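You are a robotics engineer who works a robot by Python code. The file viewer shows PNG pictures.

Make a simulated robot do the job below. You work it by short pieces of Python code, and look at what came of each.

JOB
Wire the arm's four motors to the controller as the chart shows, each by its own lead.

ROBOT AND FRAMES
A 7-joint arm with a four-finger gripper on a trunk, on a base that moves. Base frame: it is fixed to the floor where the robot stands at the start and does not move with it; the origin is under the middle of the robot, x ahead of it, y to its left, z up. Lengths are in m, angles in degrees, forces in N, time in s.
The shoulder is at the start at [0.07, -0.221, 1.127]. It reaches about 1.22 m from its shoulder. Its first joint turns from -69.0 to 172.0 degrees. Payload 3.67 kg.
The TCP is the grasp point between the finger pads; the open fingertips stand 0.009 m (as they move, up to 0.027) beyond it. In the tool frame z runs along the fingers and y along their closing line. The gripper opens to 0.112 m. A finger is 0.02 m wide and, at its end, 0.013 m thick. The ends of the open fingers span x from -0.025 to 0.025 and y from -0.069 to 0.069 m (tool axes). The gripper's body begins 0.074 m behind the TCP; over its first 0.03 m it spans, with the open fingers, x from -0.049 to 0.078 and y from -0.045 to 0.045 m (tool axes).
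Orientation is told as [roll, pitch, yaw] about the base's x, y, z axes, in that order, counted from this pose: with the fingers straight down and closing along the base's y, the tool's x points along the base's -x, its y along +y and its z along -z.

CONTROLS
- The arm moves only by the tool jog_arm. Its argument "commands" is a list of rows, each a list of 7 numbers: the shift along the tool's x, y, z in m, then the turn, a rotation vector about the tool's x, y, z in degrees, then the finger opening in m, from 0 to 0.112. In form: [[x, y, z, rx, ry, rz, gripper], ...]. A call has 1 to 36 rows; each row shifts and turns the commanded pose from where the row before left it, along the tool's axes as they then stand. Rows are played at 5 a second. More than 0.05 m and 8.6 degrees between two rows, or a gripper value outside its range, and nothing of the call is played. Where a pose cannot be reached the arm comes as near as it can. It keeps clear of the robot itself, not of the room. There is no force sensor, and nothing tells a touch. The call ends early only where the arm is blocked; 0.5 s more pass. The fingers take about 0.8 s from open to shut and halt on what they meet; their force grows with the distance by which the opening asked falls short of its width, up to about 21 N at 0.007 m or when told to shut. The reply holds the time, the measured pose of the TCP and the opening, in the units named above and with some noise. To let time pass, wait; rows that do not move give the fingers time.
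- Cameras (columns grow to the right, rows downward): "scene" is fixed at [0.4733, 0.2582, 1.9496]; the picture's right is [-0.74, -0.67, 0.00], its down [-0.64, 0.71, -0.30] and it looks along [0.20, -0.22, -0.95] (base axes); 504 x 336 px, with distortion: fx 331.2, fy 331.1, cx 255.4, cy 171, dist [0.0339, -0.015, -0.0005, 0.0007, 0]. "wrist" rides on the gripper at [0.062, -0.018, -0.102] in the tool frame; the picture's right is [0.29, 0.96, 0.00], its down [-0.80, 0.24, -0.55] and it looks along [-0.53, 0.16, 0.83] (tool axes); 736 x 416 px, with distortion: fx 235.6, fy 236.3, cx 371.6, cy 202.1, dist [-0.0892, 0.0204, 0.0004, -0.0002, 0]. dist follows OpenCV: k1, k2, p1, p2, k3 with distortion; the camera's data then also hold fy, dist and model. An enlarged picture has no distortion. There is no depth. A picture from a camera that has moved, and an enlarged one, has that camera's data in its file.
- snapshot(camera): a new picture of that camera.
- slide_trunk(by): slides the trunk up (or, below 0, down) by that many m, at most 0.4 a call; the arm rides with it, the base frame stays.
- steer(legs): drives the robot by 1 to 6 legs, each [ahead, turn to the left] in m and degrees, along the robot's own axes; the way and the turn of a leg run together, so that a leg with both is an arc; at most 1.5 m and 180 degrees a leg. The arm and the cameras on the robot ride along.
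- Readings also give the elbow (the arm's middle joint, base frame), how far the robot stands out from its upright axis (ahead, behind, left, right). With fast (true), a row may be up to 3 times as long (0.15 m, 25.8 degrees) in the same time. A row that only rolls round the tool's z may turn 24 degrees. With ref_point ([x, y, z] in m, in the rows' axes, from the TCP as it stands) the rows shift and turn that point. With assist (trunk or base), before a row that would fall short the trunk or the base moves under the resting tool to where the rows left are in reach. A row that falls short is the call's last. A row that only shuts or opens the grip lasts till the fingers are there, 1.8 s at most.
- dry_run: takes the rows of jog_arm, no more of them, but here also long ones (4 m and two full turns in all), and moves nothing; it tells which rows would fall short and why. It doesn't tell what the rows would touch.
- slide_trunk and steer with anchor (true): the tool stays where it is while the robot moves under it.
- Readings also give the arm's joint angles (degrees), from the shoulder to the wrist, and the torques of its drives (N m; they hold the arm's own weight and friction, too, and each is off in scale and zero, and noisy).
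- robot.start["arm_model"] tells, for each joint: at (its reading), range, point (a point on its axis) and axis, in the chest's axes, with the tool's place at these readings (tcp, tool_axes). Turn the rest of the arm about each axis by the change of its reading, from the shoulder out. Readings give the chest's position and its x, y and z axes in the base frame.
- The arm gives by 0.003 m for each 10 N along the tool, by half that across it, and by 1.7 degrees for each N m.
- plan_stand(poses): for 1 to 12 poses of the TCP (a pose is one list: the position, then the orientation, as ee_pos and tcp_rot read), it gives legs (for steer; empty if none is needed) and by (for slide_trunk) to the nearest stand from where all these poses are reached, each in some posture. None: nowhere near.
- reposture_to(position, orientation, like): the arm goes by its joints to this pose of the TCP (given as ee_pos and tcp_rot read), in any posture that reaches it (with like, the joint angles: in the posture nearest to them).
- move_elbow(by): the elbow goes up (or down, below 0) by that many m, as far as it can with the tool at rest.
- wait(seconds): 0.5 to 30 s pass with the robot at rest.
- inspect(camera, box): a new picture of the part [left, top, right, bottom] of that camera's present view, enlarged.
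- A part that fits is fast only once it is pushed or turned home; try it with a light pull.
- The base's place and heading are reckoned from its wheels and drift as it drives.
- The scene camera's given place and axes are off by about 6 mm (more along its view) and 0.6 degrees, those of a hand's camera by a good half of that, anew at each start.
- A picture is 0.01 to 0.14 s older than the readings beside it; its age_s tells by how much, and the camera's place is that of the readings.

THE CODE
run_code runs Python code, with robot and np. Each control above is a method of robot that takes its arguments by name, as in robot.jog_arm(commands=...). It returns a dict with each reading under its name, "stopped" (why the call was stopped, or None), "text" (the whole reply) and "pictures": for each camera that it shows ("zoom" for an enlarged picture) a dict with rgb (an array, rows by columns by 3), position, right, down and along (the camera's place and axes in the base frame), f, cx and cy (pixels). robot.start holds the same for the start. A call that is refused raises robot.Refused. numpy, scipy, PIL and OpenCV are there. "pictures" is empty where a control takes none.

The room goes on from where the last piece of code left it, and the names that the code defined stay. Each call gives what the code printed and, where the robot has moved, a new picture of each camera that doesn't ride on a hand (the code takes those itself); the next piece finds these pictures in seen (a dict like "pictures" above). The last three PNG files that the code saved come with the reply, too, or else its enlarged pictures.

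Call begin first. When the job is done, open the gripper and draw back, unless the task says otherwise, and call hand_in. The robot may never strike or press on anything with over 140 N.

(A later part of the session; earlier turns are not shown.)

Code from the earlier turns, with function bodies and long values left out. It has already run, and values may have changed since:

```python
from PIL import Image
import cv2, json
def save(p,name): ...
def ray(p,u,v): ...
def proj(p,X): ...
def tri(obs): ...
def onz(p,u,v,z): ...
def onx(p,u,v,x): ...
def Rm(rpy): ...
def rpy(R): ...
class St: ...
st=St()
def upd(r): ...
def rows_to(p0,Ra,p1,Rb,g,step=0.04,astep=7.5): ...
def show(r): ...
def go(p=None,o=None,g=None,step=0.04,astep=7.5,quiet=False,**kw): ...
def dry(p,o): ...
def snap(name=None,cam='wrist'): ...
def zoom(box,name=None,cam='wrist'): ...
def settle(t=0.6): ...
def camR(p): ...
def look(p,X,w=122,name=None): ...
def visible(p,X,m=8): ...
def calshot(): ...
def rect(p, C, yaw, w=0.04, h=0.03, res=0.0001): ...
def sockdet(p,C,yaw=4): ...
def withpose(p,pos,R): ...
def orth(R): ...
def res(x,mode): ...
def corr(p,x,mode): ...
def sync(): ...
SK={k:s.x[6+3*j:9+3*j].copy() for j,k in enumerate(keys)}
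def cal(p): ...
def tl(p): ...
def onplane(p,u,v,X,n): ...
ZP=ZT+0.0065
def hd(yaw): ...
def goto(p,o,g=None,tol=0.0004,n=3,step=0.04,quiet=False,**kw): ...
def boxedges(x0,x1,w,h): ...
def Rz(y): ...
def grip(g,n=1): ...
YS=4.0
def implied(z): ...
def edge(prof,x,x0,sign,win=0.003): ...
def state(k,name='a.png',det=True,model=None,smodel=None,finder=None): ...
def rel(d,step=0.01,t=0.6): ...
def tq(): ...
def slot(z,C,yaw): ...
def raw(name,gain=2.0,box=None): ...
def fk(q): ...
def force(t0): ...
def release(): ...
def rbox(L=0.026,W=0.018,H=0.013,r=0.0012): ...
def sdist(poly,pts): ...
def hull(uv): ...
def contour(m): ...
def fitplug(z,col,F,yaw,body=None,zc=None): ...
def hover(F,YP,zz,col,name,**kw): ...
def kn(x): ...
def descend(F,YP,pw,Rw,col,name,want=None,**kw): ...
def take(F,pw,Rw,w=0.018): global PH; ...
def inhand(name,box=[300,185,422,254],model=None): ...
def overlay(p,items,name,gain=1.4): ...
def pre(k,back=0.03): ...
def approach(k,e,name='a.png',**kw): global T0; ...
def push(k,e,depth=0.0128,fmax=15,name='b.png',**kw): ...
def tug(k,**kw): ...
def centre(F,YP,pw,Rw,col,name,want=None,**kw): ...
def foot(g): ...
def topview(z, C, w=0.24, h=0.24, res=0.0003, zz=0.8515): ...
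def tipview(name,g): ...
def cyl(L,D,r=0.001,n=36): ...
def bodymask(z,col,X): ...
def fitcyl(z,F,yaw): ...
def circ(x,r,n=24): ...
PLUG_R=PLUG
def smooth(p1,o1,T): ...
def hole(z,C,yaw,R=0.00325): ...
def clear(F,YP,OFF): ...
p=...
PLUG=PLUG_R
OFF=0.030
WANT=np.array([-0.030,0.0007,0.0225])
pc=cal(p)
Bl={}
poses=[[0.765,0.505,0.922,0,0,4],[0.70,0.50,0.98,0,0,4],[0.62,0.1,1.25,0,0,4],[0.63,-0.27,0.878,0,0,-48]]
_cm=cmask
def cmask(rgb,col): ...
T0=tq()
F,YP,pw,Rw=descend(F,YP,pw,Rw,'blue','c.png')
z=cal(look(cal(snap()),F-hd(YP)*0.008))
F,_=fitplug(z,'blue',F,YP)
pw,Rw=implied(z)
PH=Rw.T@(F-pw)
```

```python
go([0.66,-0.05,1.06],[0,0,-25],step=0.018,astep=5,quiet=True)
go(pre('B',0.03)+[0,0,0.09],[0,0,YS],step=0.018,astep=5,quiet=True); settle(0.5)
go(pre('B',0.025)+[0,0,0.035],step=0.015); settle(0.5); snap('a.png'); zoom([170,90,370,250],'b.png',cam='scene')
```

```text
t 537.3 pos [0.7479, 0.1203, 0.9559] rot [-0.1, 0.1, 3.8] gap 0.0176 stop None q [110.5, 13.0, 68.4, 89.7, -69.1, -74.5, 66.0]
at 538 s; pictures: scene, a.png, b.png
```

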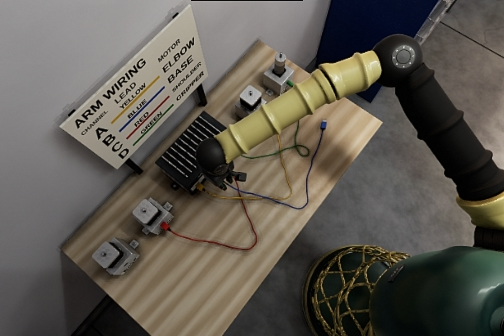

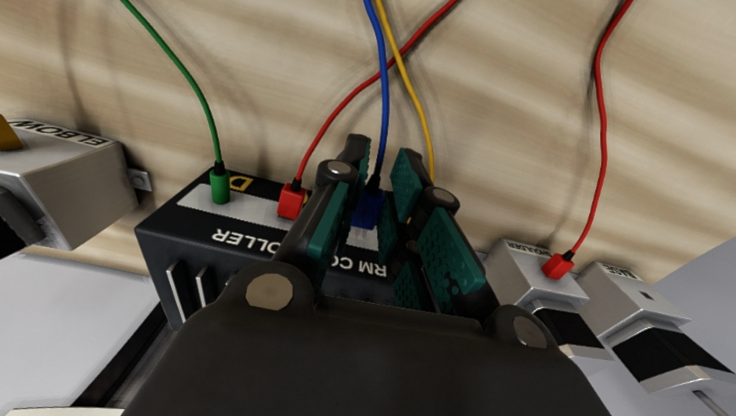

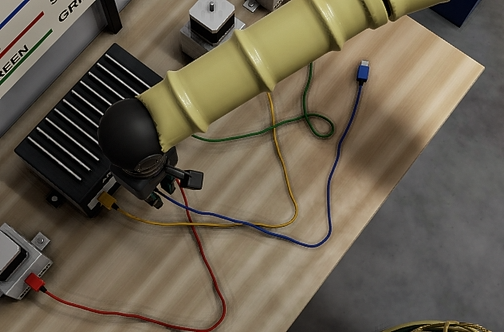

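```python
SK['B']=SK['B']+hd(4)*0.0006
go(pre('B',0.022),step=0.01); settle(0.7)
e=state('B','a.png')
rel(np.array([-0.011,0,0])-e); e=state('B','b.png')
e=approach('B',e,'c.png')
```

```text
t 539.0 pos [0.7511, 0.1227, 0.921] rot [-0.1, 0.1, 3.8] gap 0.0176 stop None q [108.5, 12.4, 67.0, 89.4, -70.8, -72.3, 66.4]
socket seen off by [-0.      0.4271  0.0537] (9.03, 11.3, 11.8, 11.9, array([284.0663, 340.3233]))
nose - socket (mm: along, left, up) [-21.5007   1.1661  -0.5718] rot [-0.0712  0.0657  3.8207]
socket seen off by [0.     0.5675 0.2361] (9.05, 10.9, 11.2, 11.5, array([305.9626, 276.7789]))
nose - socket (mm: along, left, up) [-11.6646   0.8252   1.1483] rot [-0.0799  0.1174  3.8276]
socket seen off by [-0.      0.5463 -0.0397] (6.26, 9.2, 8.2, 11.0, array([330.9147, 238.622 ]))
nose - socket (mm: along, left, up) [-4.2836 -0.5238  0.7408] rot [-0.0546  0.0582  3.8413]
at 543 s; pictures: scene, a.png, b.png, c.png
```

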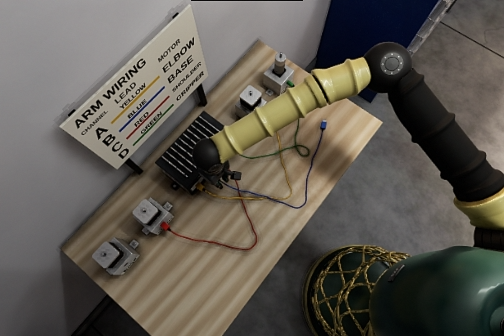

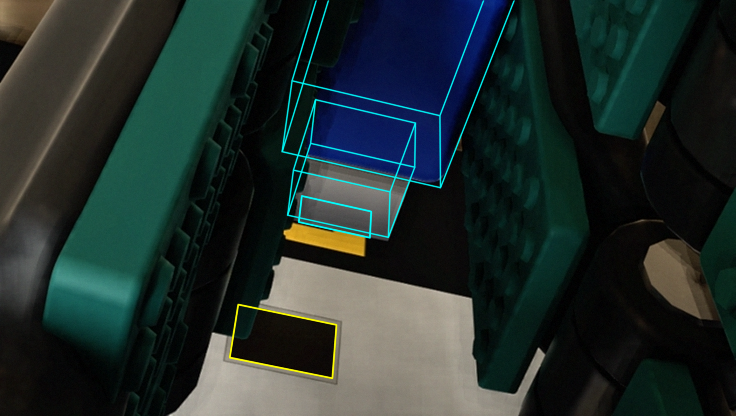

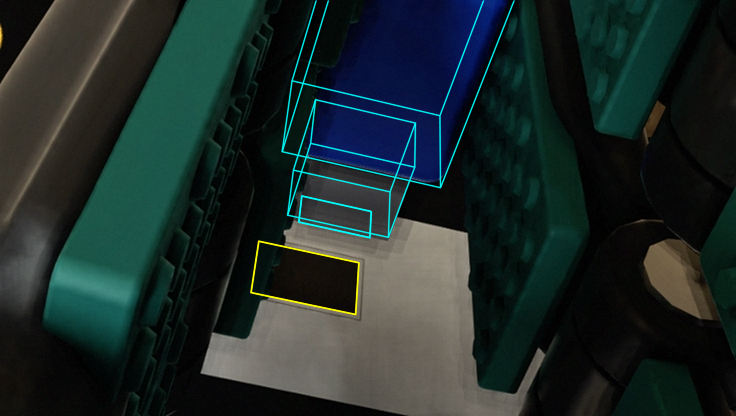

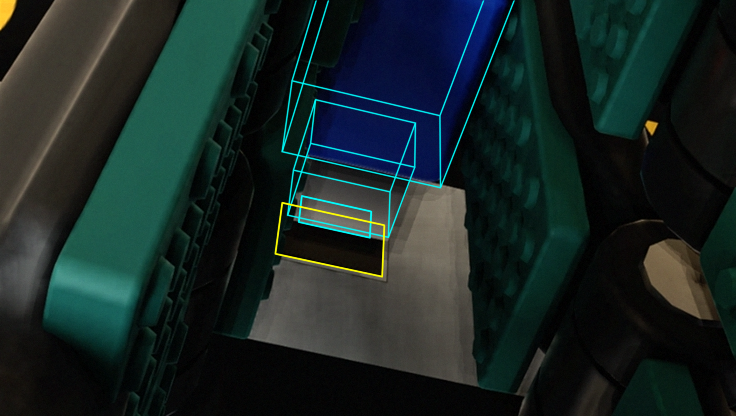

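```python
ok=push('B',e); raw('c.png')
if ok and tug('B'):
    release(); p=snap('a.png'); look(cal(p),SK['B'],name='b.png')
```

```text
nose - socket (mm: along, left, up) [ 6.0303 -0.1623 -1.4668] rot [-0.0724  0.261   3.9257]
   force [ 2.7 -0.9  0.7] gap 0.0176
nose - socket (mm: along, left, up) [ 7.7081 -0.5158 -1.4744] rot [-0.1361  0.3659  3.9999]
   force [ 4.1 -0.9  1.9] gap 0.0176
nose - socket (mm: along, left, up) [ 9.8925  0.496  -1.5279] rot [-0.2732  0.3257  4.0105]
   force [ 9.6  0.7 -0.5] gap 0.0176
nose - socket (mm: along, left, up) [13.1824 -0.5173 -1.5824] rot [-0.2147  0.3557  4.0123]
   force [ 8.8 -0.   2.6] gap 0.0176
nose - socket (mm: along, left, up) [14.1086 -0.2607 -1.7395] rot [-0.2359  0.3943  3.9969]
   force [8.7 0.2 2.1] gap 0.0176
nose - socket (mm: along, left, up) [14.3042 -0.2972 -1.8053] rot [-0.2407  0.4868  3.9713]
   force [11.4  0.4  1.8] gap 0.0176
nose - socket (mm: along, left, up) [14.6159 -0.5987 -1.758 ] rot [-0.3164  0.6493  3.9533]
   force [16.4  0.6  2.1] gap 0.0176
HOME
unloaded [ 1.6 -0.9  1.7]
nose - socket (mm: along, left, up) [13.5185 -0.2229 -2.028 ] rot [-0.0282 -0.2441  3.9906]
   pull [-3.3 -1.2  0.1]
held True rest [ 0.6 -0.4  1.5]
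at 559 s; pictures: scene, c.png, a.png, b.png
```

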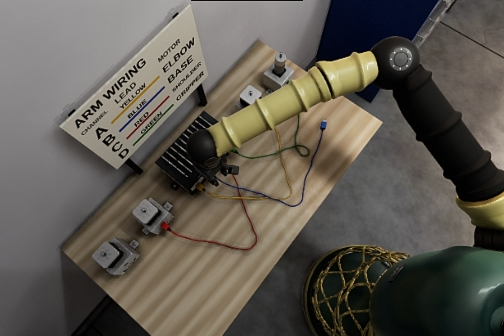

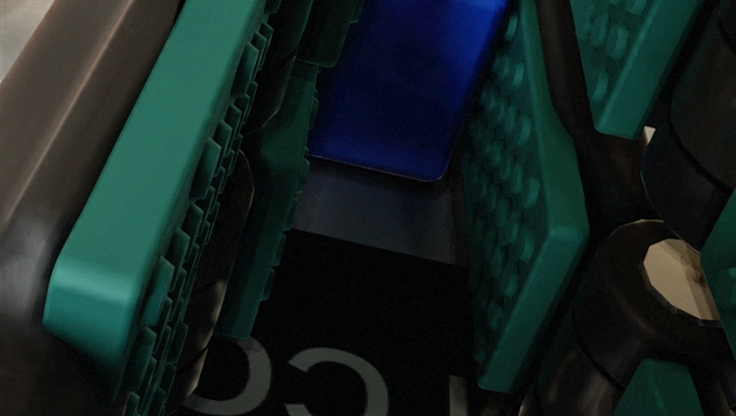

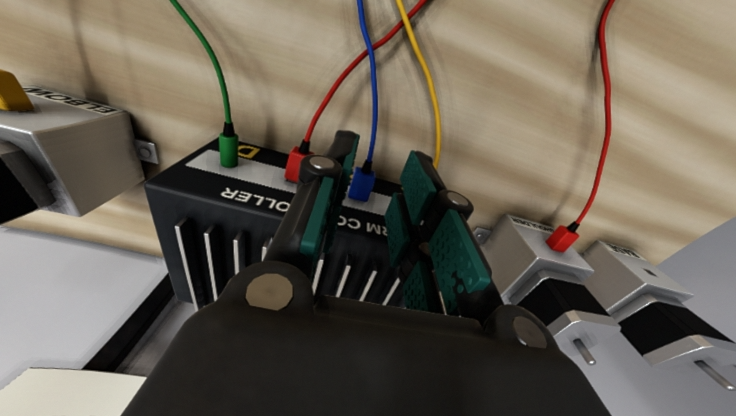

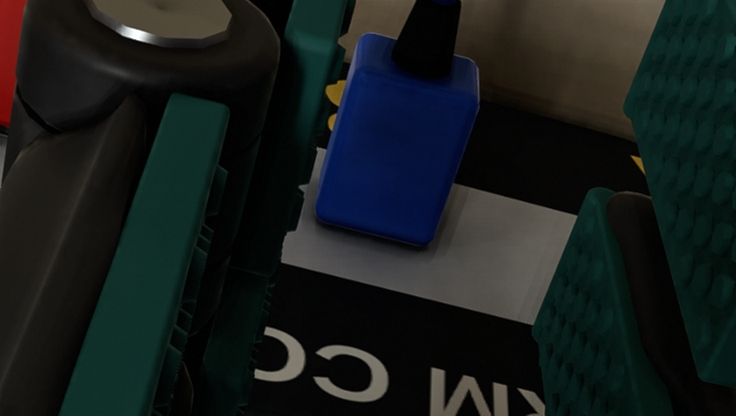

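```python
go([0.75,0.115,1.05],quiet=True)
go([0.60,-0.05,1.15],[0,0,-10],g=0.1,step=0.035); settle()
r=robot.steer(legs=[[0,20]]); upd(r); print(r['text']); settle(1.0); sync()
dry([0.765,0.505,0.922],[0,0,4]); dry([0.633,-0.27,0.879],[0,0,-55])
```

```text
t 561.9 pos [0.5998, -0.0509, 1.151] rot [-0.1, -0.1, -10.0] gap 0.1003 stop None q [129.6, 35.5, 72.5, 113.8, -58.4, -84.5, 81.6]
time_s: 564.2
ee_pos: [0.583, 0.1529, 1.1504]
tcp_rot: [-0.3, 0.1, 9.6]
finger_gap: 0.1003
joint angles: [129.7, 35.4, 72.4, 113.6, -58.2, -84.6, 81.5]
joint torques: [36.01, -5.63, 15.41, -9.94, 0.3, -0.26, 0.18]
elbow: [0.5596, -0.3235, 1.3996]
trunk travel left (down, up): [-0.574, 0.266]
robot x, y, heading: [0.0014, -0.0034, 19.3]
stands out: [0.654, 0.28, 0.3, 0.58]
chest position: [0.0013, 0.0006, 1.1251]
chest axes: [[0.9424, 0.3344, -0.0003], [-0.3344, 0.9424, 0.0], [0.0003, 0.0001, 1.0]]
every row is in reach
every row is in reach
at 565 s; pictures: scene
```

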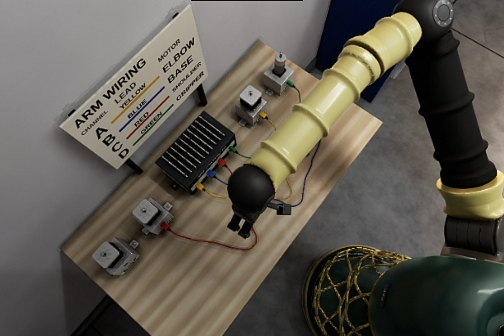

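```python
obs=[]
go([0.68,0.49,1.05],[0,0,4],g=0.1,step=0.035,quiet=True)
for p_,o_ in [([0.70,0.50,0.935],[0,-25,4]),([0.735,0.50,0.93],[0,0,4]),([0.745,0.505,1.0],[0,0,4]),([0.72,0.50,1.02],[0,0,4]),([0.72,0.47,0.95],[0,-15,25]),([0.72,0.535,0.95],[0,-15,-20]),([0.70,0.50,0.925],[0,-10,4])]:
    go(p_,o_,step=0.025,quiet=True); settle(0.7); p=snap(); zz=cal(look(cal(p),SK['base']))
    o,im=sockdet(zz,SK['base']); print(st.mp,st.last['joint angles'],None if o is None else ((o[1]-SK['base'])*1000,round(o[2],2),round(o[3],2)))
    if o is not None and abs(o[2]-13)<0.6 and abs(o[3]-9)<0.6: obs.append((zz,*o[0]))
X,er=tri(obs); print(X,np.array(er)*1000,SK['base']); save(p,'a.png')
```

```text
[0.6986 0.499  0.9372] [115.4, -5.9, 56.9, 78.5, -82.5, -64.0, 95.8] (array([-0.0628,  0.8984, -0.0504]), np.float64(13.09), np.float64(9.09))
[0.7342 0.4981 0.9302] [105.2, -4.1, 65.3, 59.2, -63.4, -76.5, 72.5] (array([-0.0147,  0.2106, -1.6142]), np.float64(13.27), np.float64(9.15))
[0.7426 0.5038 1.0023] [108.3, -4.8, 67.9, 55.5, -61.7, -81.8, 70.3] (array([-0.0662,  0.9468,  0.2133]), np.float64(13.01), np.float64(8.99))
[0.7162 0.4975 1.0217] [110.9, -3.5, 68.1, 60.4, -60.4, -81.4, 73.2] (array([ 0.0186, -0.2657, -0.5779]), np.float64(13.1), np.float64(8.97))
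[0.7199 0.4683 0.9515] [111.4, 2.6, 63.7, 78.3, -76.9, -64.8, 65.9] (array([-0.0902,  1.2893,  0.0248]), np.float64(13.06), np.float64(9.04))
[0.7192 0.5336 0.952 ] [109.7, -11.4, 60.3, 58.7, -70.2, -76.9, 103.0] (array([-0.0003,  0.0046,  0.2107]), np.float64(13.11), np.float64(9.05))
[0.6995 0.4989 0.9268] [109.3, -3.7, 62.7, 70.8, -72.0, -70.0, 84.0] (array([-0.0143,  0.2051, -0.4958]), np.float64(13.12), np.float64(9.07))
[0.7906 0.5068 0.8995] [0.4668 0.905  0.8045 0.7301 0.5792 0.3649 0.4239] [0.7914 0.5065 0.899 ]
at 581 s; pictures: scene, a.png
```

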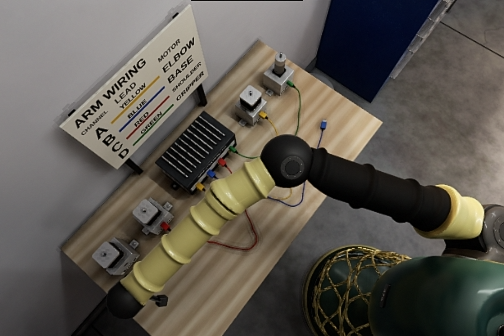

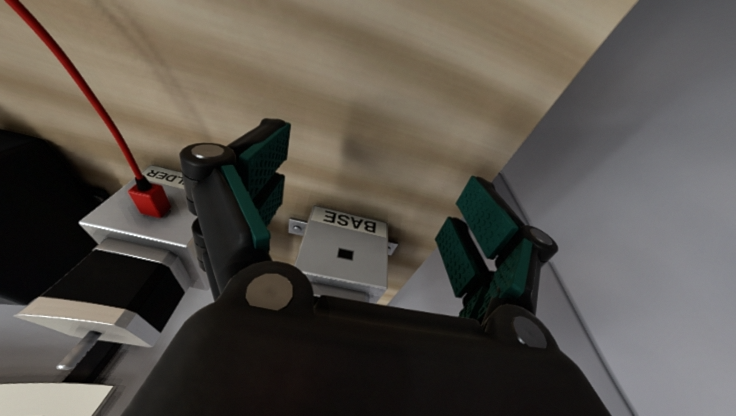

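```python
SK['base']=(SK['base']+X)/2+[0.0003,0,0]
go([0.69,0.49,1.05],[0,0,4],step=0.03,quiet=True)
F,YP=Bl['b2']
go([0.64,-0.1,1.06],[0,0,-40],step=0.035,quiet=True)
go(np.r_[(F-hd(YP)*OFF)[:2],0.97],[0,0,YP],g=0.07,step=0.03); settle(0.7)
p=snap('a.png'); z=cal(look(cal(p),F-hd(YP)*0.01,w=150)); F,YP=fitplug(z,'blue',F,YP); overlay(z,[(PLUG,F,Rz(YP),(0,255,255))],'b.png')
st.g=0.033
F,YP,pw,Rw=hover(F,YP,0.905,'blue','c.png')
```

```text
t 588.4 pos [0.636, -0.2708, 0.9708] rot [0.1, 0.3, -55.5] gap 0.07 stop None q [144.6, 88.5, 43.9, 127.8, -83.6, -95.8, 114.2]
fit [ 650.67 -295.85  -59.33] med px 1.32
fit [ 650.89 -296.02  -59.4 ] med px 1.44
plug in tool [-0.0317 -0.0014  0.05  ] yaw off -0.12298228028333114 rot [ -0.0161   0.1637 -59.277 ]
at 591 s; pictures: scene, a.png, b.png, c.png
```

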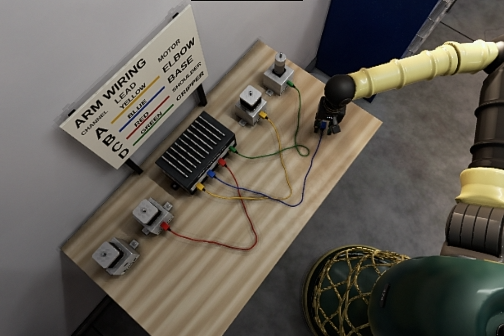

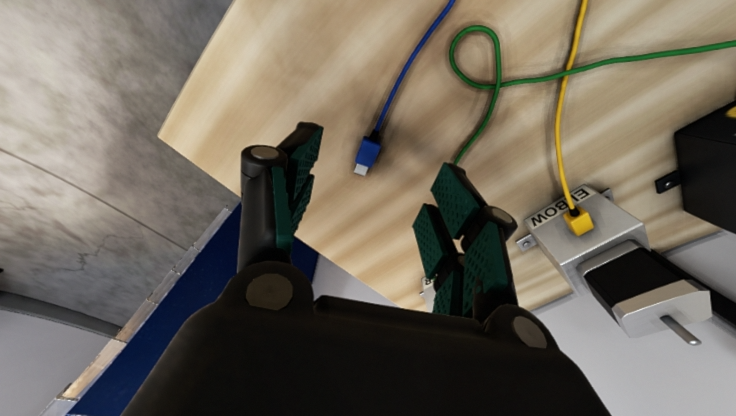

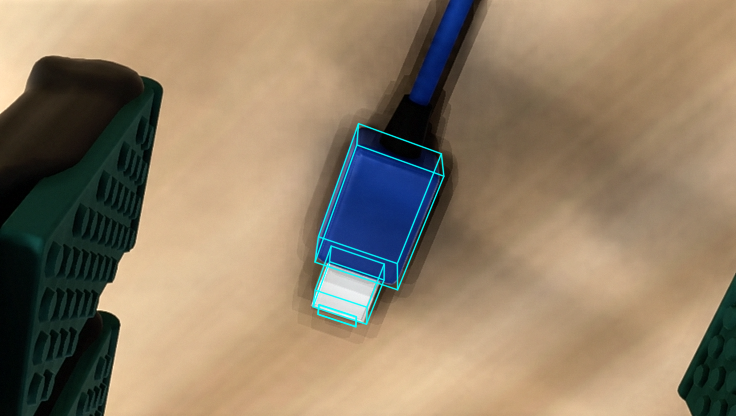

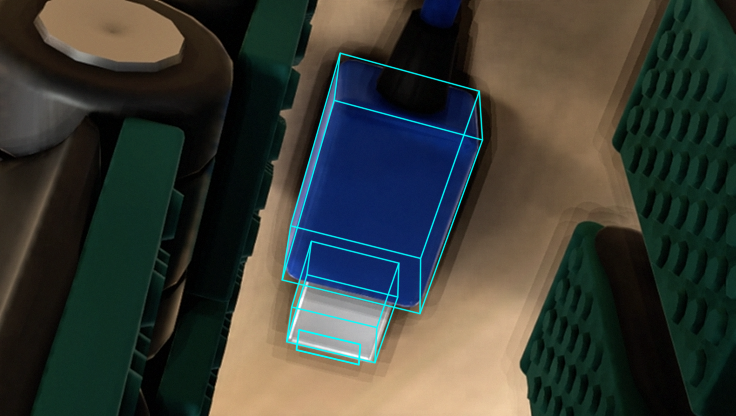

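```python
F,YP,pw,Rw=centre(F,YP,pw,Rw,'blue','a.png'); T0=tq()
F,YP,pw,Rw=descend(F,YP,pw,Rw,'blue','a.png'); print(force(T0))
if (Rw.T@(F-pw))[2]>0.0234:
    go(st.p+(F-Rw@WANT-pw)*0.7,quiet=True); settle()
    z=cal(look(cal(snap()),F-hd(YP)*0.008)); F,_=fitplug(z,'blue',F,YP); pw,Rw=implied(z); print(Rw.T@(F-pw),force(T0))
take(F,pw,Rw); zh=inhand('a.png')
go([0.59,-0.16,1.19],[0,0,-40],step=0.018,quiet=True)
go([0.56,0.10,1.30],[0,0,0],step=0.018,astep=5); settle(0.8); snap('b.png')
go([0.58,0.35,1.22],[0,0,15],step=0.018,astep=5); settle(0.8); snap('c.png')
```

```text
fit [ 650.36 -296.36  -59.55] med px 0.77
plug in tool [-0.0283  0.0018  0.0402] yaw off -0.2508391808947792 rot [ -0.0014   0.1318 -59.2961] [ 0.6349 -0.2722  0.8964]
fit [ 650.76 -295.73  -60.24] med px 1.54
plug in tool [-0.0287  0.0004  0.0221] yaw off -0.980798884323896 rot [ -0.0424   0.1112 -59.2567] [ 0.6363 -0.271   0.8785]
[-0.9  0.5  1.4]
gap 0.018
gap 0.018 PH [-0.0287  0.0007  0.0221]
t 604.8 pos [0.5611, 0.0993, 1.3004] rot [0.1, -0.2, -0.1] gap 0.018 stop None q [142.9, 38.1, 72.4, 108.4, -46.7, -94.3, 84.9]
t 609.1 pos [0.5763, 0.3503, 1.2214] rot [-0.3, -0.1, 15.0] gap 0.018 stop None q [130.2, 12.8, 74.5, 89.7, -51.2, -86.7, 74.7]
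at 610 s; pictures: scene, a.png, b.png, c.png
```

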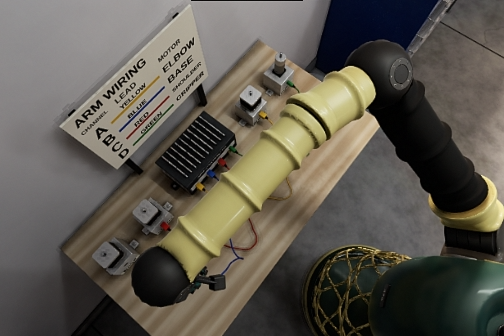

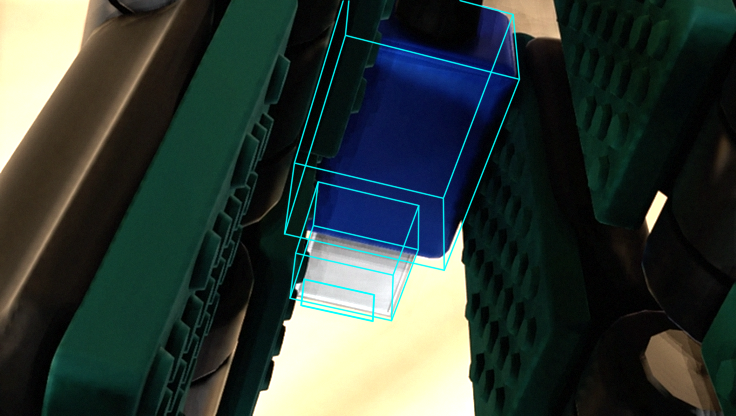

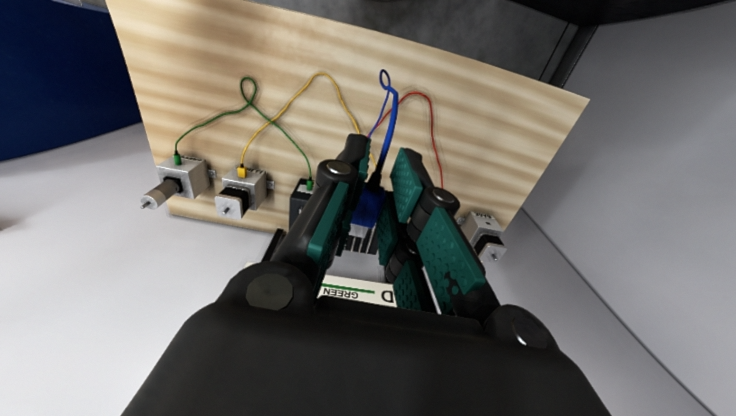

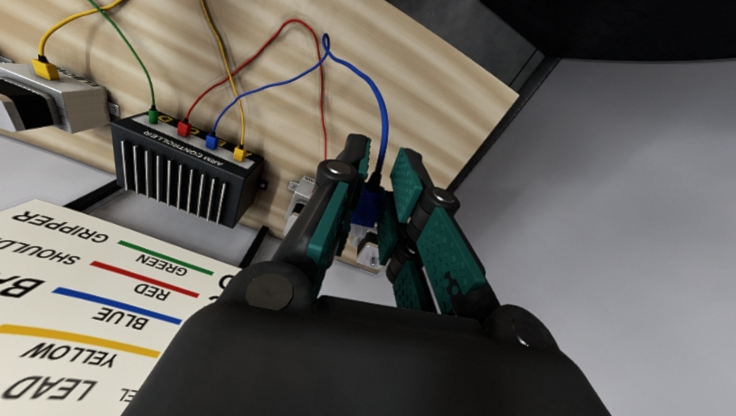

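```python
PH=PH+[0.0003,0,0]
go([0.67,0.48,1.05],[0,0,YS],step=0.018,astep=5,quiet=True)
go(pre('base',0.04)+[0,0,0.02],step=0.018,quiet=True)
go(pre('base',0.022),step=0.012); settle(0.8); snap('a.png')
e=state('base','b.png')
rel(np.array([-0.011,0,0])-e); e=state('base','b.png')
e=approach('base',e,'c.png')
```

```text
t 616.0 pos [0.7286, 0.5007, 0.9244] rot [0.2, -0.4, 4.1] gap 0.018 stop None q [106.4, -4.9, 62.2, 60.0, -60.7, -74.4, 72.4]
socket seen off by [0.     0.7289 0.3319] (9.05, 14.2, 13.8, 12.7, array([307.3645, 317.2581]))
nose - socket (mm: along, left, up) [-21.7143  -1.3328   2.6856] rot [ 0.1133 -0.3313  4.0003]
socket seen off by [ 0.      0.1635 -0.2427] (9.09, 11.7, 11.6, 10.1, array([302.1445, 265.5549]))
nose - socket (mm: along, left, up) [-11.2073   1.7531   0.7644] rot [ 0.0793 -0.3178  3.9795]
socket seen off by [-0.      0.7708 -0.3433] (7.38, 11.3, 10.5, 11.6, array([340.5837, 232.5972]))
nose - socket (mm: along, left, up) [-3.7819 -1.2429 -0.1296] rot [ 0.0454 -0.3708  3.9909]
socket seen off by [-0.     -0.1615  0.5281] (6.23, 9.6, 9.4, 10.8, array([330.6373, 223.755 ]))
nose - socket (mm: along, left, up) [-3.098   0.1805  0.2621] rot [ 0.0857 -0.3213  3.9897]
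at 621 s; pictures: scene, a.png, b.png, c.png
```

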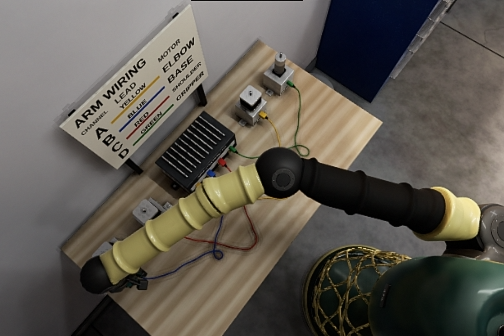

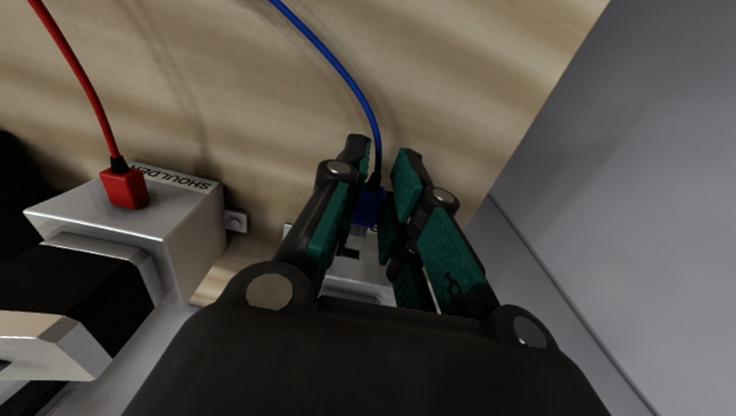

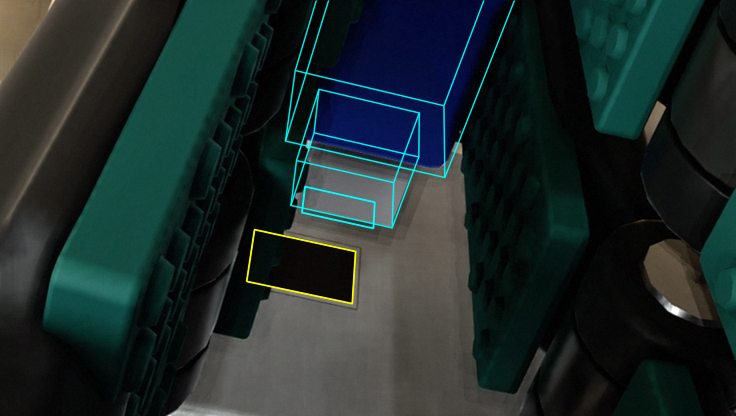

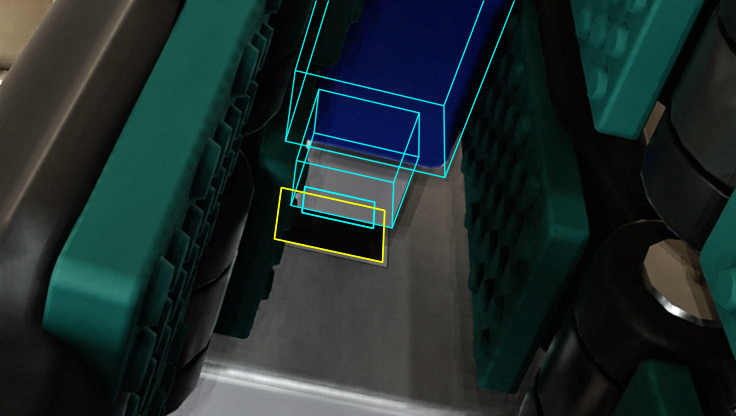

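```python
ok=push('base',e); raw('c.png')
if ok and tug('base'):
    release(); p=snap('a.png'); look(cal(p),SK['base'],name='b.png')
```

```text
nose - socket (mm: along, left, up) [ 4.3502  1.318  -0.6864] rot [ 0.0783 -0.3355  3.9727]
   force [2.5 0.3 0.1] gap 0.018
nose - socket (mm: along, left, up) [ 6.8101  1.1844 -0.9071] rot [ 0.0052 -0.3159  3.9685]
   force [ 3.6 -0.4  0.5] gap 0.018
nose - socket (mm: along, left, up) [8.3151 0.8533 0.2078] rot [ 0.0627 -0.2002  3.95  ]
   force [ 8.4  2.3 -2.7] gap 0.018
nose - socket (mm: along, left, up) [9.2637 1.2831 0.0769] rot [ 0.0778 -0.0533  3.9889]
   force [10.9  1.9 -1.9] gap 0.018
nose - socket (mm: along, left, up) [12.5607  0.2878 -0.0018] rot [ 0.0614 -0.0349  4.0424]
   force [ 9.4  0.8 -0.3] gap 0.018
nose - socket (mm: along, left, up) [13.6907  0.8349 -0.6844] rot [0.0441 0.0546 4.0132]
   force [12.4  1.4 -0.8] gap 0.018
nose - socket (mm: along, left, up) [13.6477  0.7209 -0.7435] rot [0.0419 0.1423 4.0252]
   force [15.2  2.  -0.7] gap 0.018
HOME
unloaded [ 2.5 -0.   2.5]
nose - socket (mm: along, left, up) [13.3109  0.6215 -1.0095] rot [ 0.0946 -0.3418  3.9805]
   pull [-2.2 -0.4  1.9]
nose - socket (mm: along, left, up) [13.2904  0.534  -1.0021] rot [ 0.108  -0.3434  4.0152]
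   pull [-1.6 -1.8  1.6]
nose - socket (mm: along, left, up) [13.433   0.6176 -0.3667] rot [ 0.1837 -0.4285  4.1015]
   pull [-5.  -2.9  2.8]
held True rest [-0.3 -4.2  1.3]
at 640 s; pictures: scene, c.png, a.png, b.png
```

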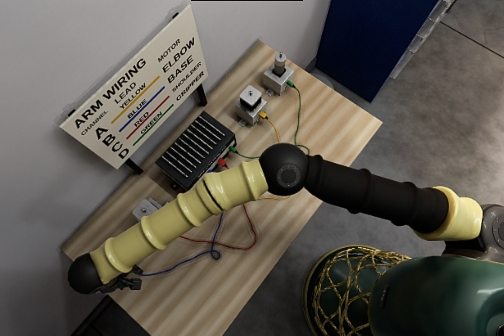

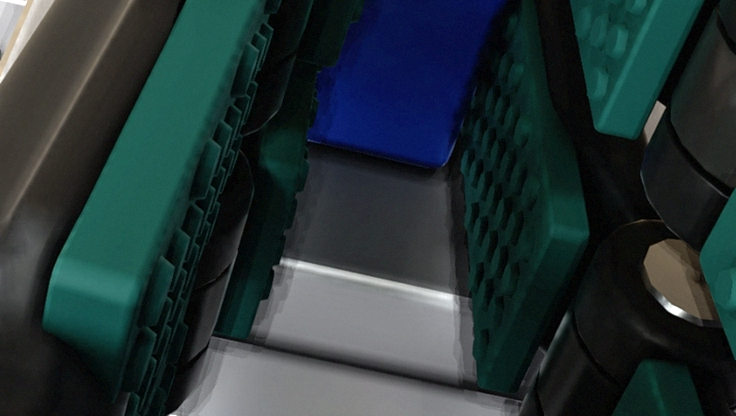

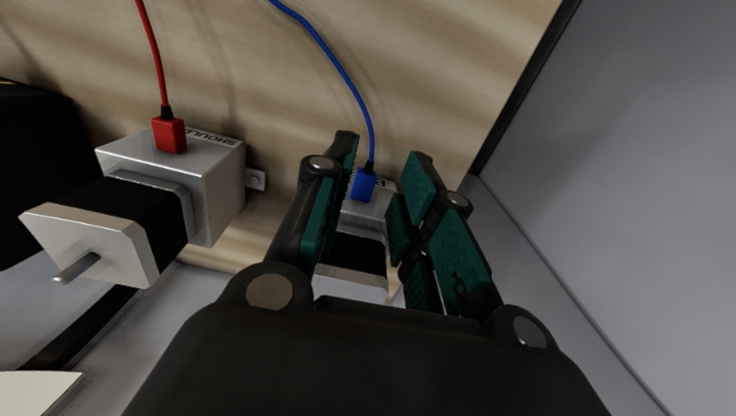

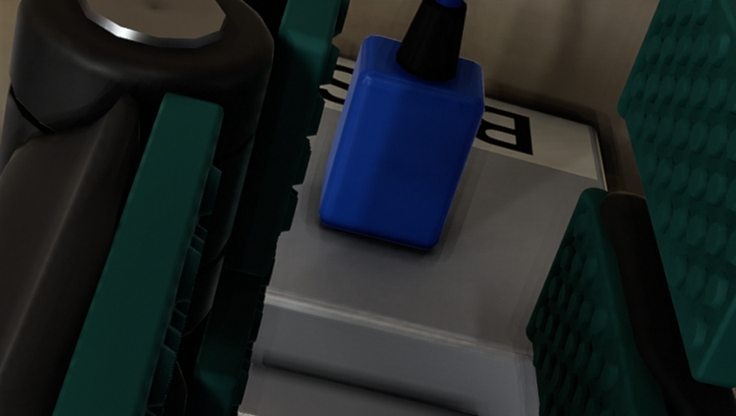

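```python
go([0.73,0.50,1.08],g=0.112,step=0.03,quiet=True)
tiles={}
for ks,yy in [(['base'],0.50),(['sh'],0.35),(['A','B','C','D'],0.10),(['el'],-0.14),(['gr'],-0.30)]:
    go([0.795-0.065*(yy-0.3)-0.01,yy,1.08],[0,0,4],step=0.035,quiet=True); settle(0.6); p=cal(snap())
    for k in ks:
        z=look(p,SK[k]-hd(4)*0.01); uv=proj(cal(z),SK[k]-hd(4)*0.01)[0].astype(int)
        im=np.pad(z['rgb'],((150,150),(150,150),(0,0)))[uv[1]+150-120:uv[1]+150+120,uv[0]+150-120:uv[0]+150+120]
        im=np.ascontiguousarray((255*np.clip(im/255.*1.7,0,1)**0.8).astype(np.uint8)[::-1,::-1]); im=cv2.resize(im,(320,320)); cv2.putText(im,k,(5,20),0,0.7,(0,255,255),2); tiles[k]=im
Image.fromarray(np.vstack([np.hstack([tiles[k] for k in r]) for r in(['A','B','C','D'],['el','base','sh','gr'])])).save('a.png')
go([0.62,0.05,1.12],[0,-30,4],step=0.035,quiet=True)
go([0.60,0.08,1.22],[0,-50,4],step=0.035); settle(); p=snap(); Image.fromarray(p['rgb'][::-1,::-1]).save('b.png')
```

```text
t 657.9 pos [0.5978, 0.078, 1.2206] rot [0.5, -49.9, 3.8] gap 0.1114 stop None q [147.4, 40.7, 64.7, 135.3, -98.8, -83.1, 104.7]
at 659 s; pictures: scene, a.png, b.png
```

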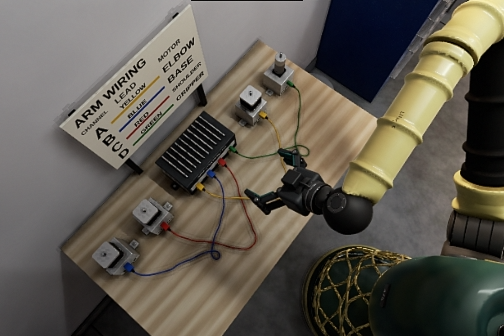

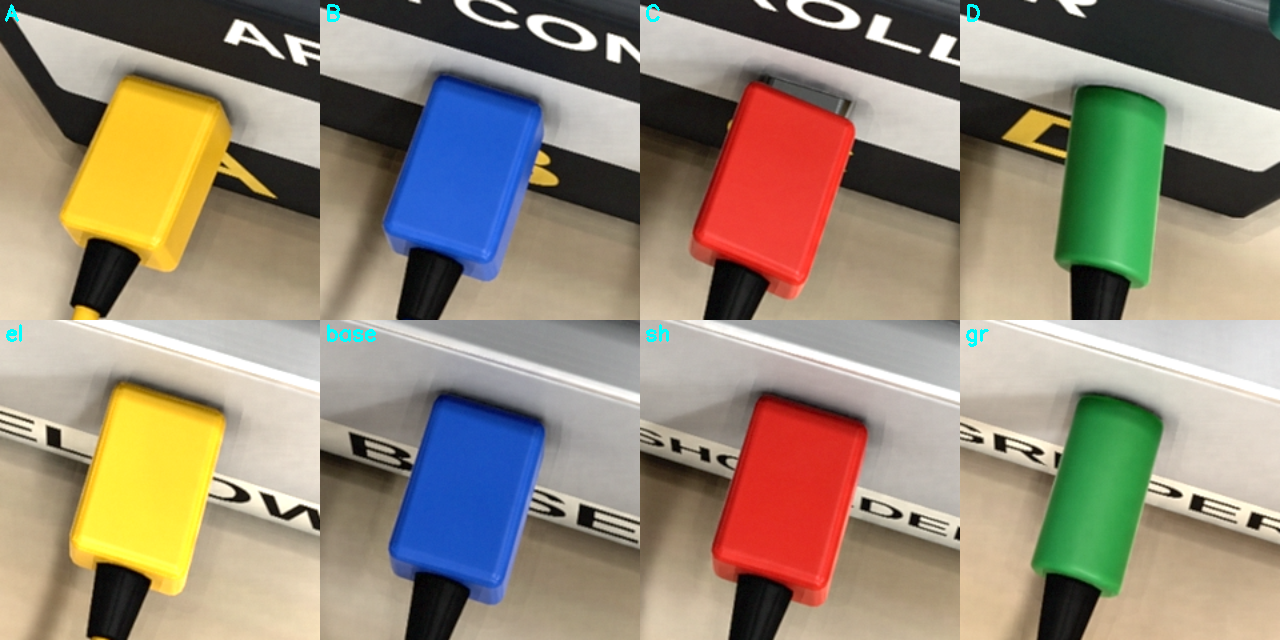

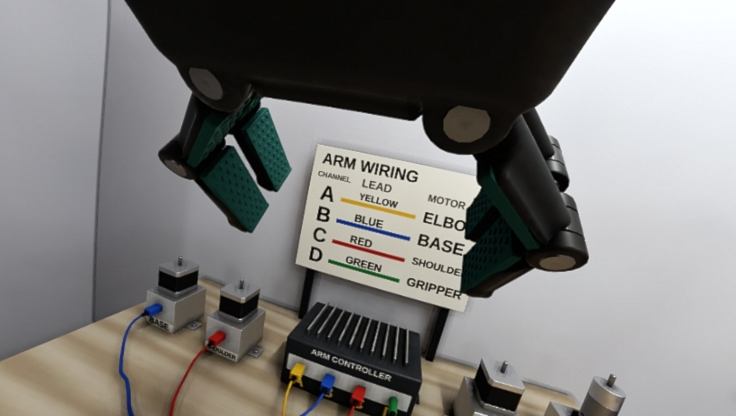

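```python
go([0.68,0.07,1.08],[0,0,4],g=0.029,step=0.03,quiet=True)
ZS=0.8990; F=SK['C']-hd(4)*0.003; F[2]=ZS; YP=4; WANT=np.array([-0.0305,0.0007,0.0215])
go(F-Rm([0,0,4])@(WANT+[0,0,0.06]),step=0.02,quiet=True)
go(F-Rm([0,0,4])@(WANT+[0,0,0.03]),step=0.015); settle(0.8)
p=snap('a.png'); z=cal(look(cal(p),F-hd(4)*0.008)); F,yy=fitplug(z,'red',F,4,zc=ZS); pw,Rw=implied(z)
print('in tool',Rw.T@(F-pw),'vs socket',Rz(4).T@(F-SK['C'])); overlay(z,[(PLUG,F,Rz(yy),(0,255,255))],'b.png',2)
```

```text
t 663.3 pos [0.7844, 0.066, 0.9522] rot [0.2, -0.1, 3.9] gap 0.0288 stop None q [116.9, 41.4, 58.6, 101.0, -72.3, -74.2, 67.0]
fit [815.97  70.4   -2.47] med px 0.94
in tool [-0.0315  0.0022  0.054 ] vs socket [-0.0029  0.0011 -0.    ]
at 664 s; pictures: scene, a.png, b.png
```

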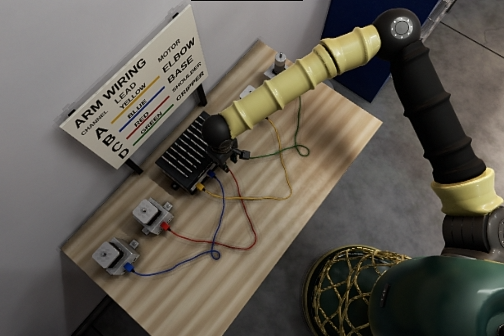

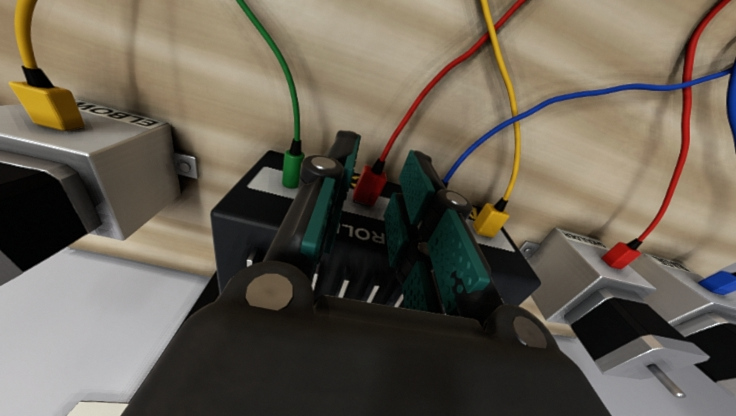

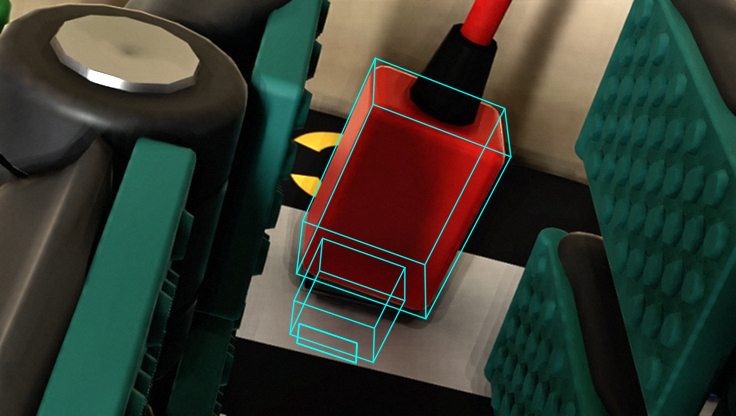

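```python
AX=F-hd(94)*0.0008
grip(0.034)
go(st.p+(AX+hd(94)*0.001-Rw@(WANT+[0,0,0.016])-pw),step=0.008,quiet=True); settle(0.6); T0=tq()
z=cal(look(cal(snap()),F-hd(4)*0.008)); F,yy=fitplug(z,'red',F,yy,zc=ZS); pw,Rw=implied(z); print('in tool',Rw.T@(F-pw))
AX=F-hd(94)*0.0008
go(st.p+(AX-Rw@WANT-pw),step=0.006,quiet=True); settle(0.6); print(force(T0))
z=cal(look(cal(snap('a.png')),F-hd(4)*0.008)); F,yy=fitplug(z,'red',F,yy,zc=ZS); pw,Rw=implied(z); print('in tool',Rw.T@(F-pw),'vs socket',Rz(4).T@(F-SK['C']))
overlay(z,[(PLUG,F,Rz(yy),(0,255,255))],'b.png',2)
```

```text
fit [816.4   70.79  -2.27] med px 0.95
in tool [-0.0312 -0.0002  0.0374]
[-0.3  0.9  0.6]
fit [816.58  70.55  -1.69] med px 0.93
in tool [-0.0309  0.0024  0.0209] vs socket [-0.0023  0.0013 -0.    ]
at 668 s; pictures: scene, a.png, b.png
```

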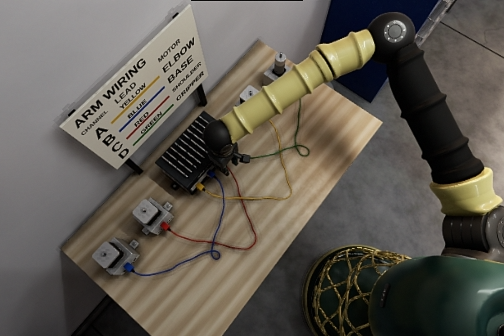

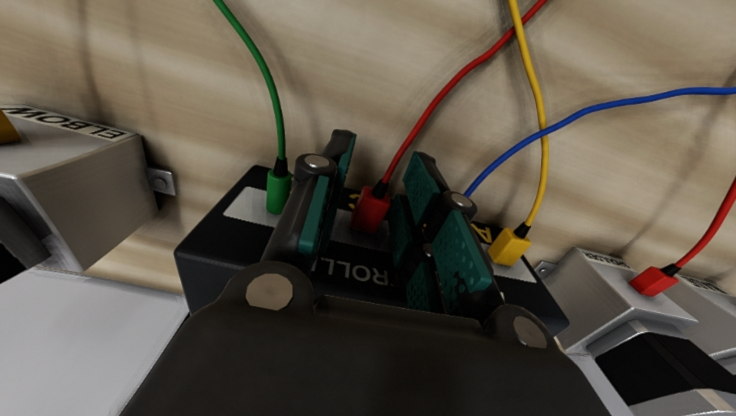

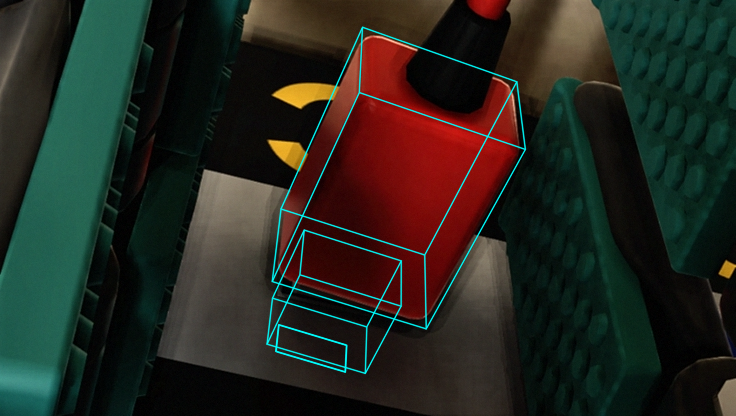

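```python
PH=Rw.T@(F-pw); PH[1]=0.0007
rel([0,0.0007,0]); T0=tq()
grip(0.026); grip(0.021); grip(0.0,2); settle(0.6); print(st.gap,force(T0)); raw('a.png')
e=state('C','b.png',det=False)
for i in range(8):
    f=force(T0); rel([0.0015,-f[1]*0.00012,-f[2]*0.00008],step=0.002); e=state('C','b.png',det=False); f=force(T0); print('   force',f)
    if f[0]>16: break
raw('c.png')
```

```text
0.018 [-2.6  1.3 -0.7]
nose - socket (mm: along, left, up) [10.8528  0.9141  0.5865] rot [-0.0425 -0.4045  3.9866]
nose - socket (mm: along, left, up) [10.4018  0.5982  1.3139] rot [-0.0748 -0.2695  4.0091]
   force [ 2.8  1.8 -1.7]
nose - socket (mm: along, left, up) [9.946  0.3678 0.7575] rot [0.0086 0.0187 4.0847]
   force [ 7.2 -0.1 -0.9]
nose - socket (mm: along, left, up) [11.855   0.5402  0.288 ] rot [0.0187 0.0256 4.1092]
   force [ 8.9 -0.1 -1.3]
nose - socket (mm: along, left, up) [12.3709  0.6162  0.2813] rot [0.0055 0.0269 4.0873]
   force [ 8.6  1.1 -1.4]
nose - socket (mm: along, left, up) [13.0452  0.9887  0.8791] rot [-0.1083  0.229   3.9471]
   force [13.7  1.9 -2.5]
nose - socket (mm: along, left, up) [13.1059  0.956   0.8162] rot [-0.0388  0.322   4.0456]
   force [15.4  0.1 -1.8]
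nose - socket (mm: along, left, up) [13.1382  0.6941  0.4732] rot [-0.0344  0.5358  4.1534]
   force [19.2 -0.9 -0.8]
at 679 s; pictures: scene, a.png, b.png, c.png
```

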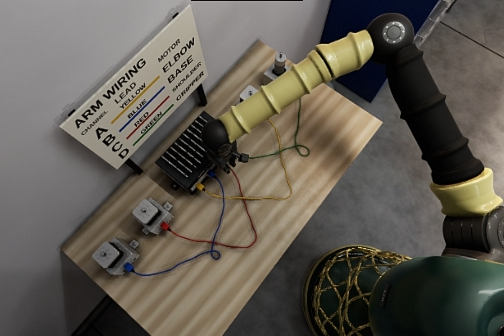

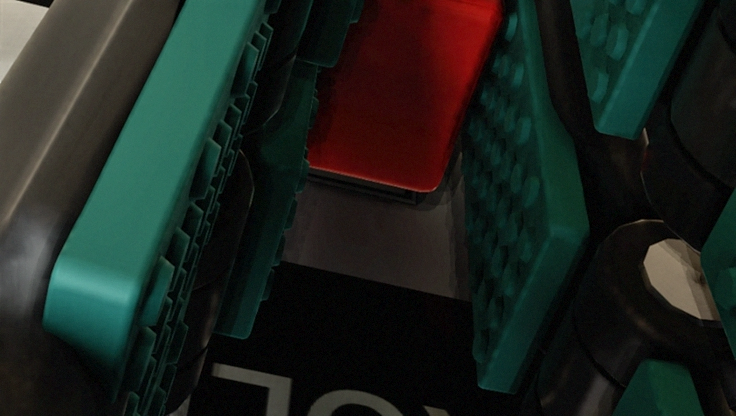

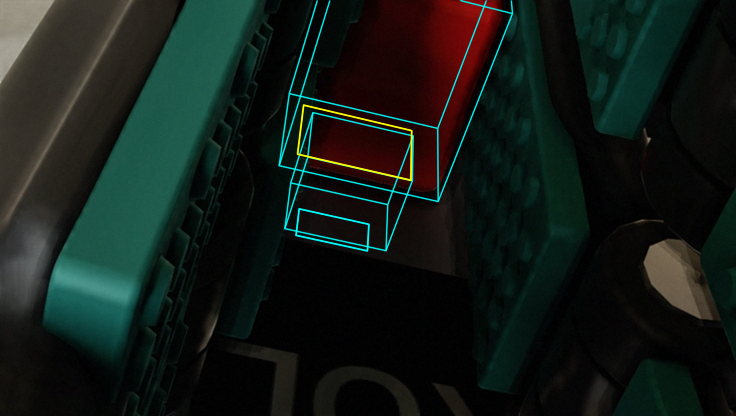

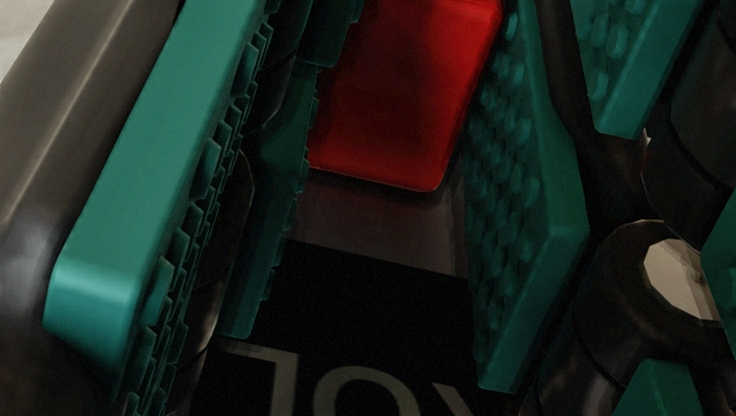

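```python
held=tug('C')
release()
go(st.p+[0,0,0.11],step=0.03,quiet=True); grip(0.112); settle(5)
tiles={}
for ks,yy in [(['base'],0.50),(['sh'],0.35),(['A','B'],0.15),(['C','D'],0.04),(['el'],-0.14),(['gr'],-0.30)]:
    go([0.795-0.065*(yy-0.3)-0.01,yy,1.08],[0,0,4],step=0.035,quiet=True); settle(0.6); p=cal(snap())
    for k in ks:
        z=look(p,SK[k]-hd(4)*0.01); uv=proj(cal(z),SK[k]-hd(4)*0.01)[0].astype(int)
        im=np.pad(z['rgb'],((150,150),(150,150),(0,0)))[uv[1]+150-120:uv[1]+150+120,uv[0]+150-120:uv[0]+150+120]
        im=np.ascontiguousarray((255*np.clip(im/255.*1.7,0,1)**0.8).astype(np.uint8)[::-1,::-1]); im=cv2.resize(im,(320,320)); cv2.putText(im,k,(5,20),0,0.7,(0,255,255),2); tiles[k]=im
Image.fromarray(np.vstack([np.hstack([tiles[k] for k in r]) for r in(['A','B','C','D'],['el','base','sh','gr'])])).save('a.png')
go([0.60,-0.30,1.15],step=0.035,quiet=True)
go([0.50,-0.28,1.25],step=0.035); settle(3)
zoom([60,20,390,320],'b.png',cam='scene')
```

```text
unloaded [ 4.  -1.5 -0.4]
nose - socket (mm: along, left, up) [13.4907  0.7152  0.6262] rot [ 0.089  -0.0899  4.1697]
   pull [ 0.7 -2.6  0.2]
nose - socket (mm: along, left, up) [13.1174  1.2404  0.3616] rot [ 0.2191 -0.3195  4.2775]
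   pull [ 0.  -3.8 -2.8]
nose - socket (mm: along, left, up) [13.1227  1.2332  0.3594] rot [ 0.2251 -0.3387  4.2652]
   pull [-2.3 -3.8 -1.2]
held False rest [-2.4 -3.5 -2.1]
t 716.3 pos [0.57, -0.2947, 1.1798] rot [0.2, -0.1, 4.2] gap 0.1116 stop None q [168.1, 86.4, 47.1, 126.0, -64.6, -115.3, 58.9]
at 719 s; pictures: scene, a.png, b.png
```

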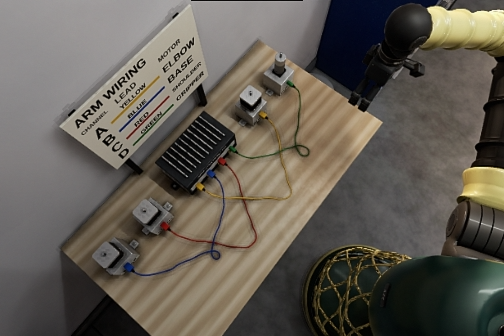

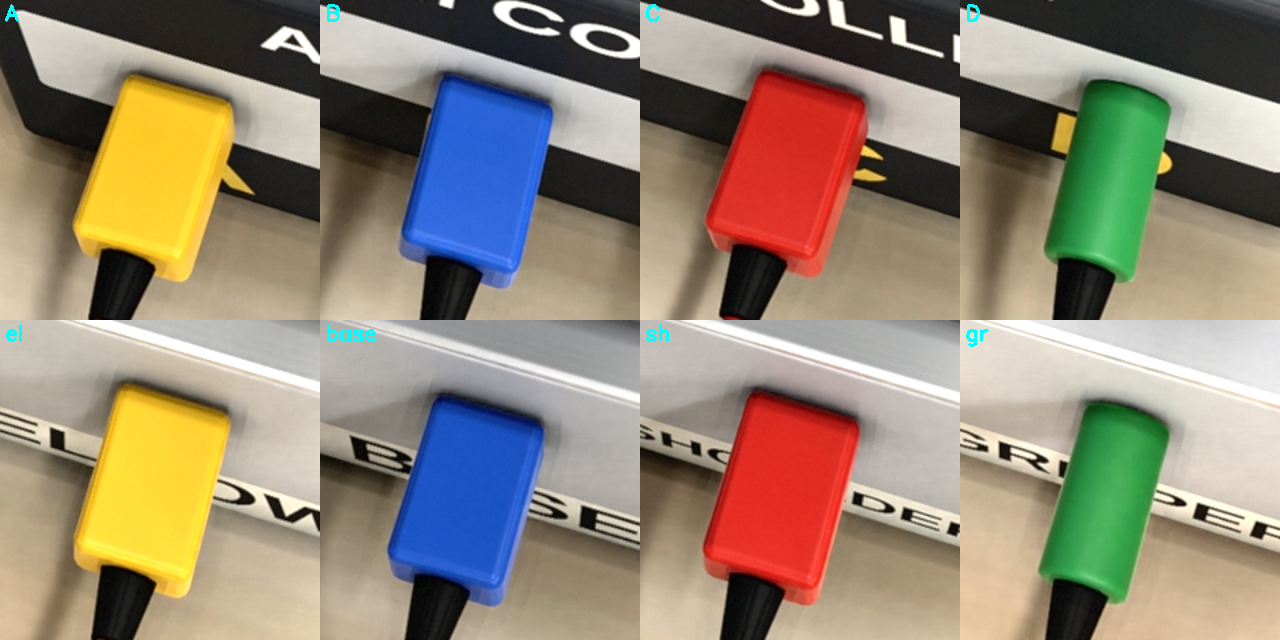

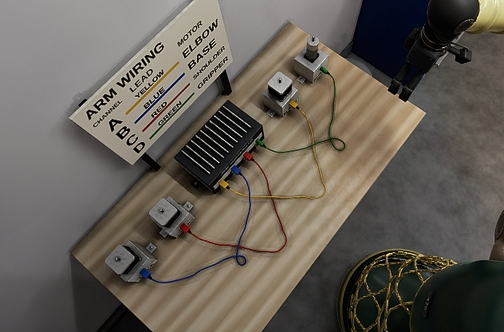

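Request:
hand_in()

```text
Handed in.
```

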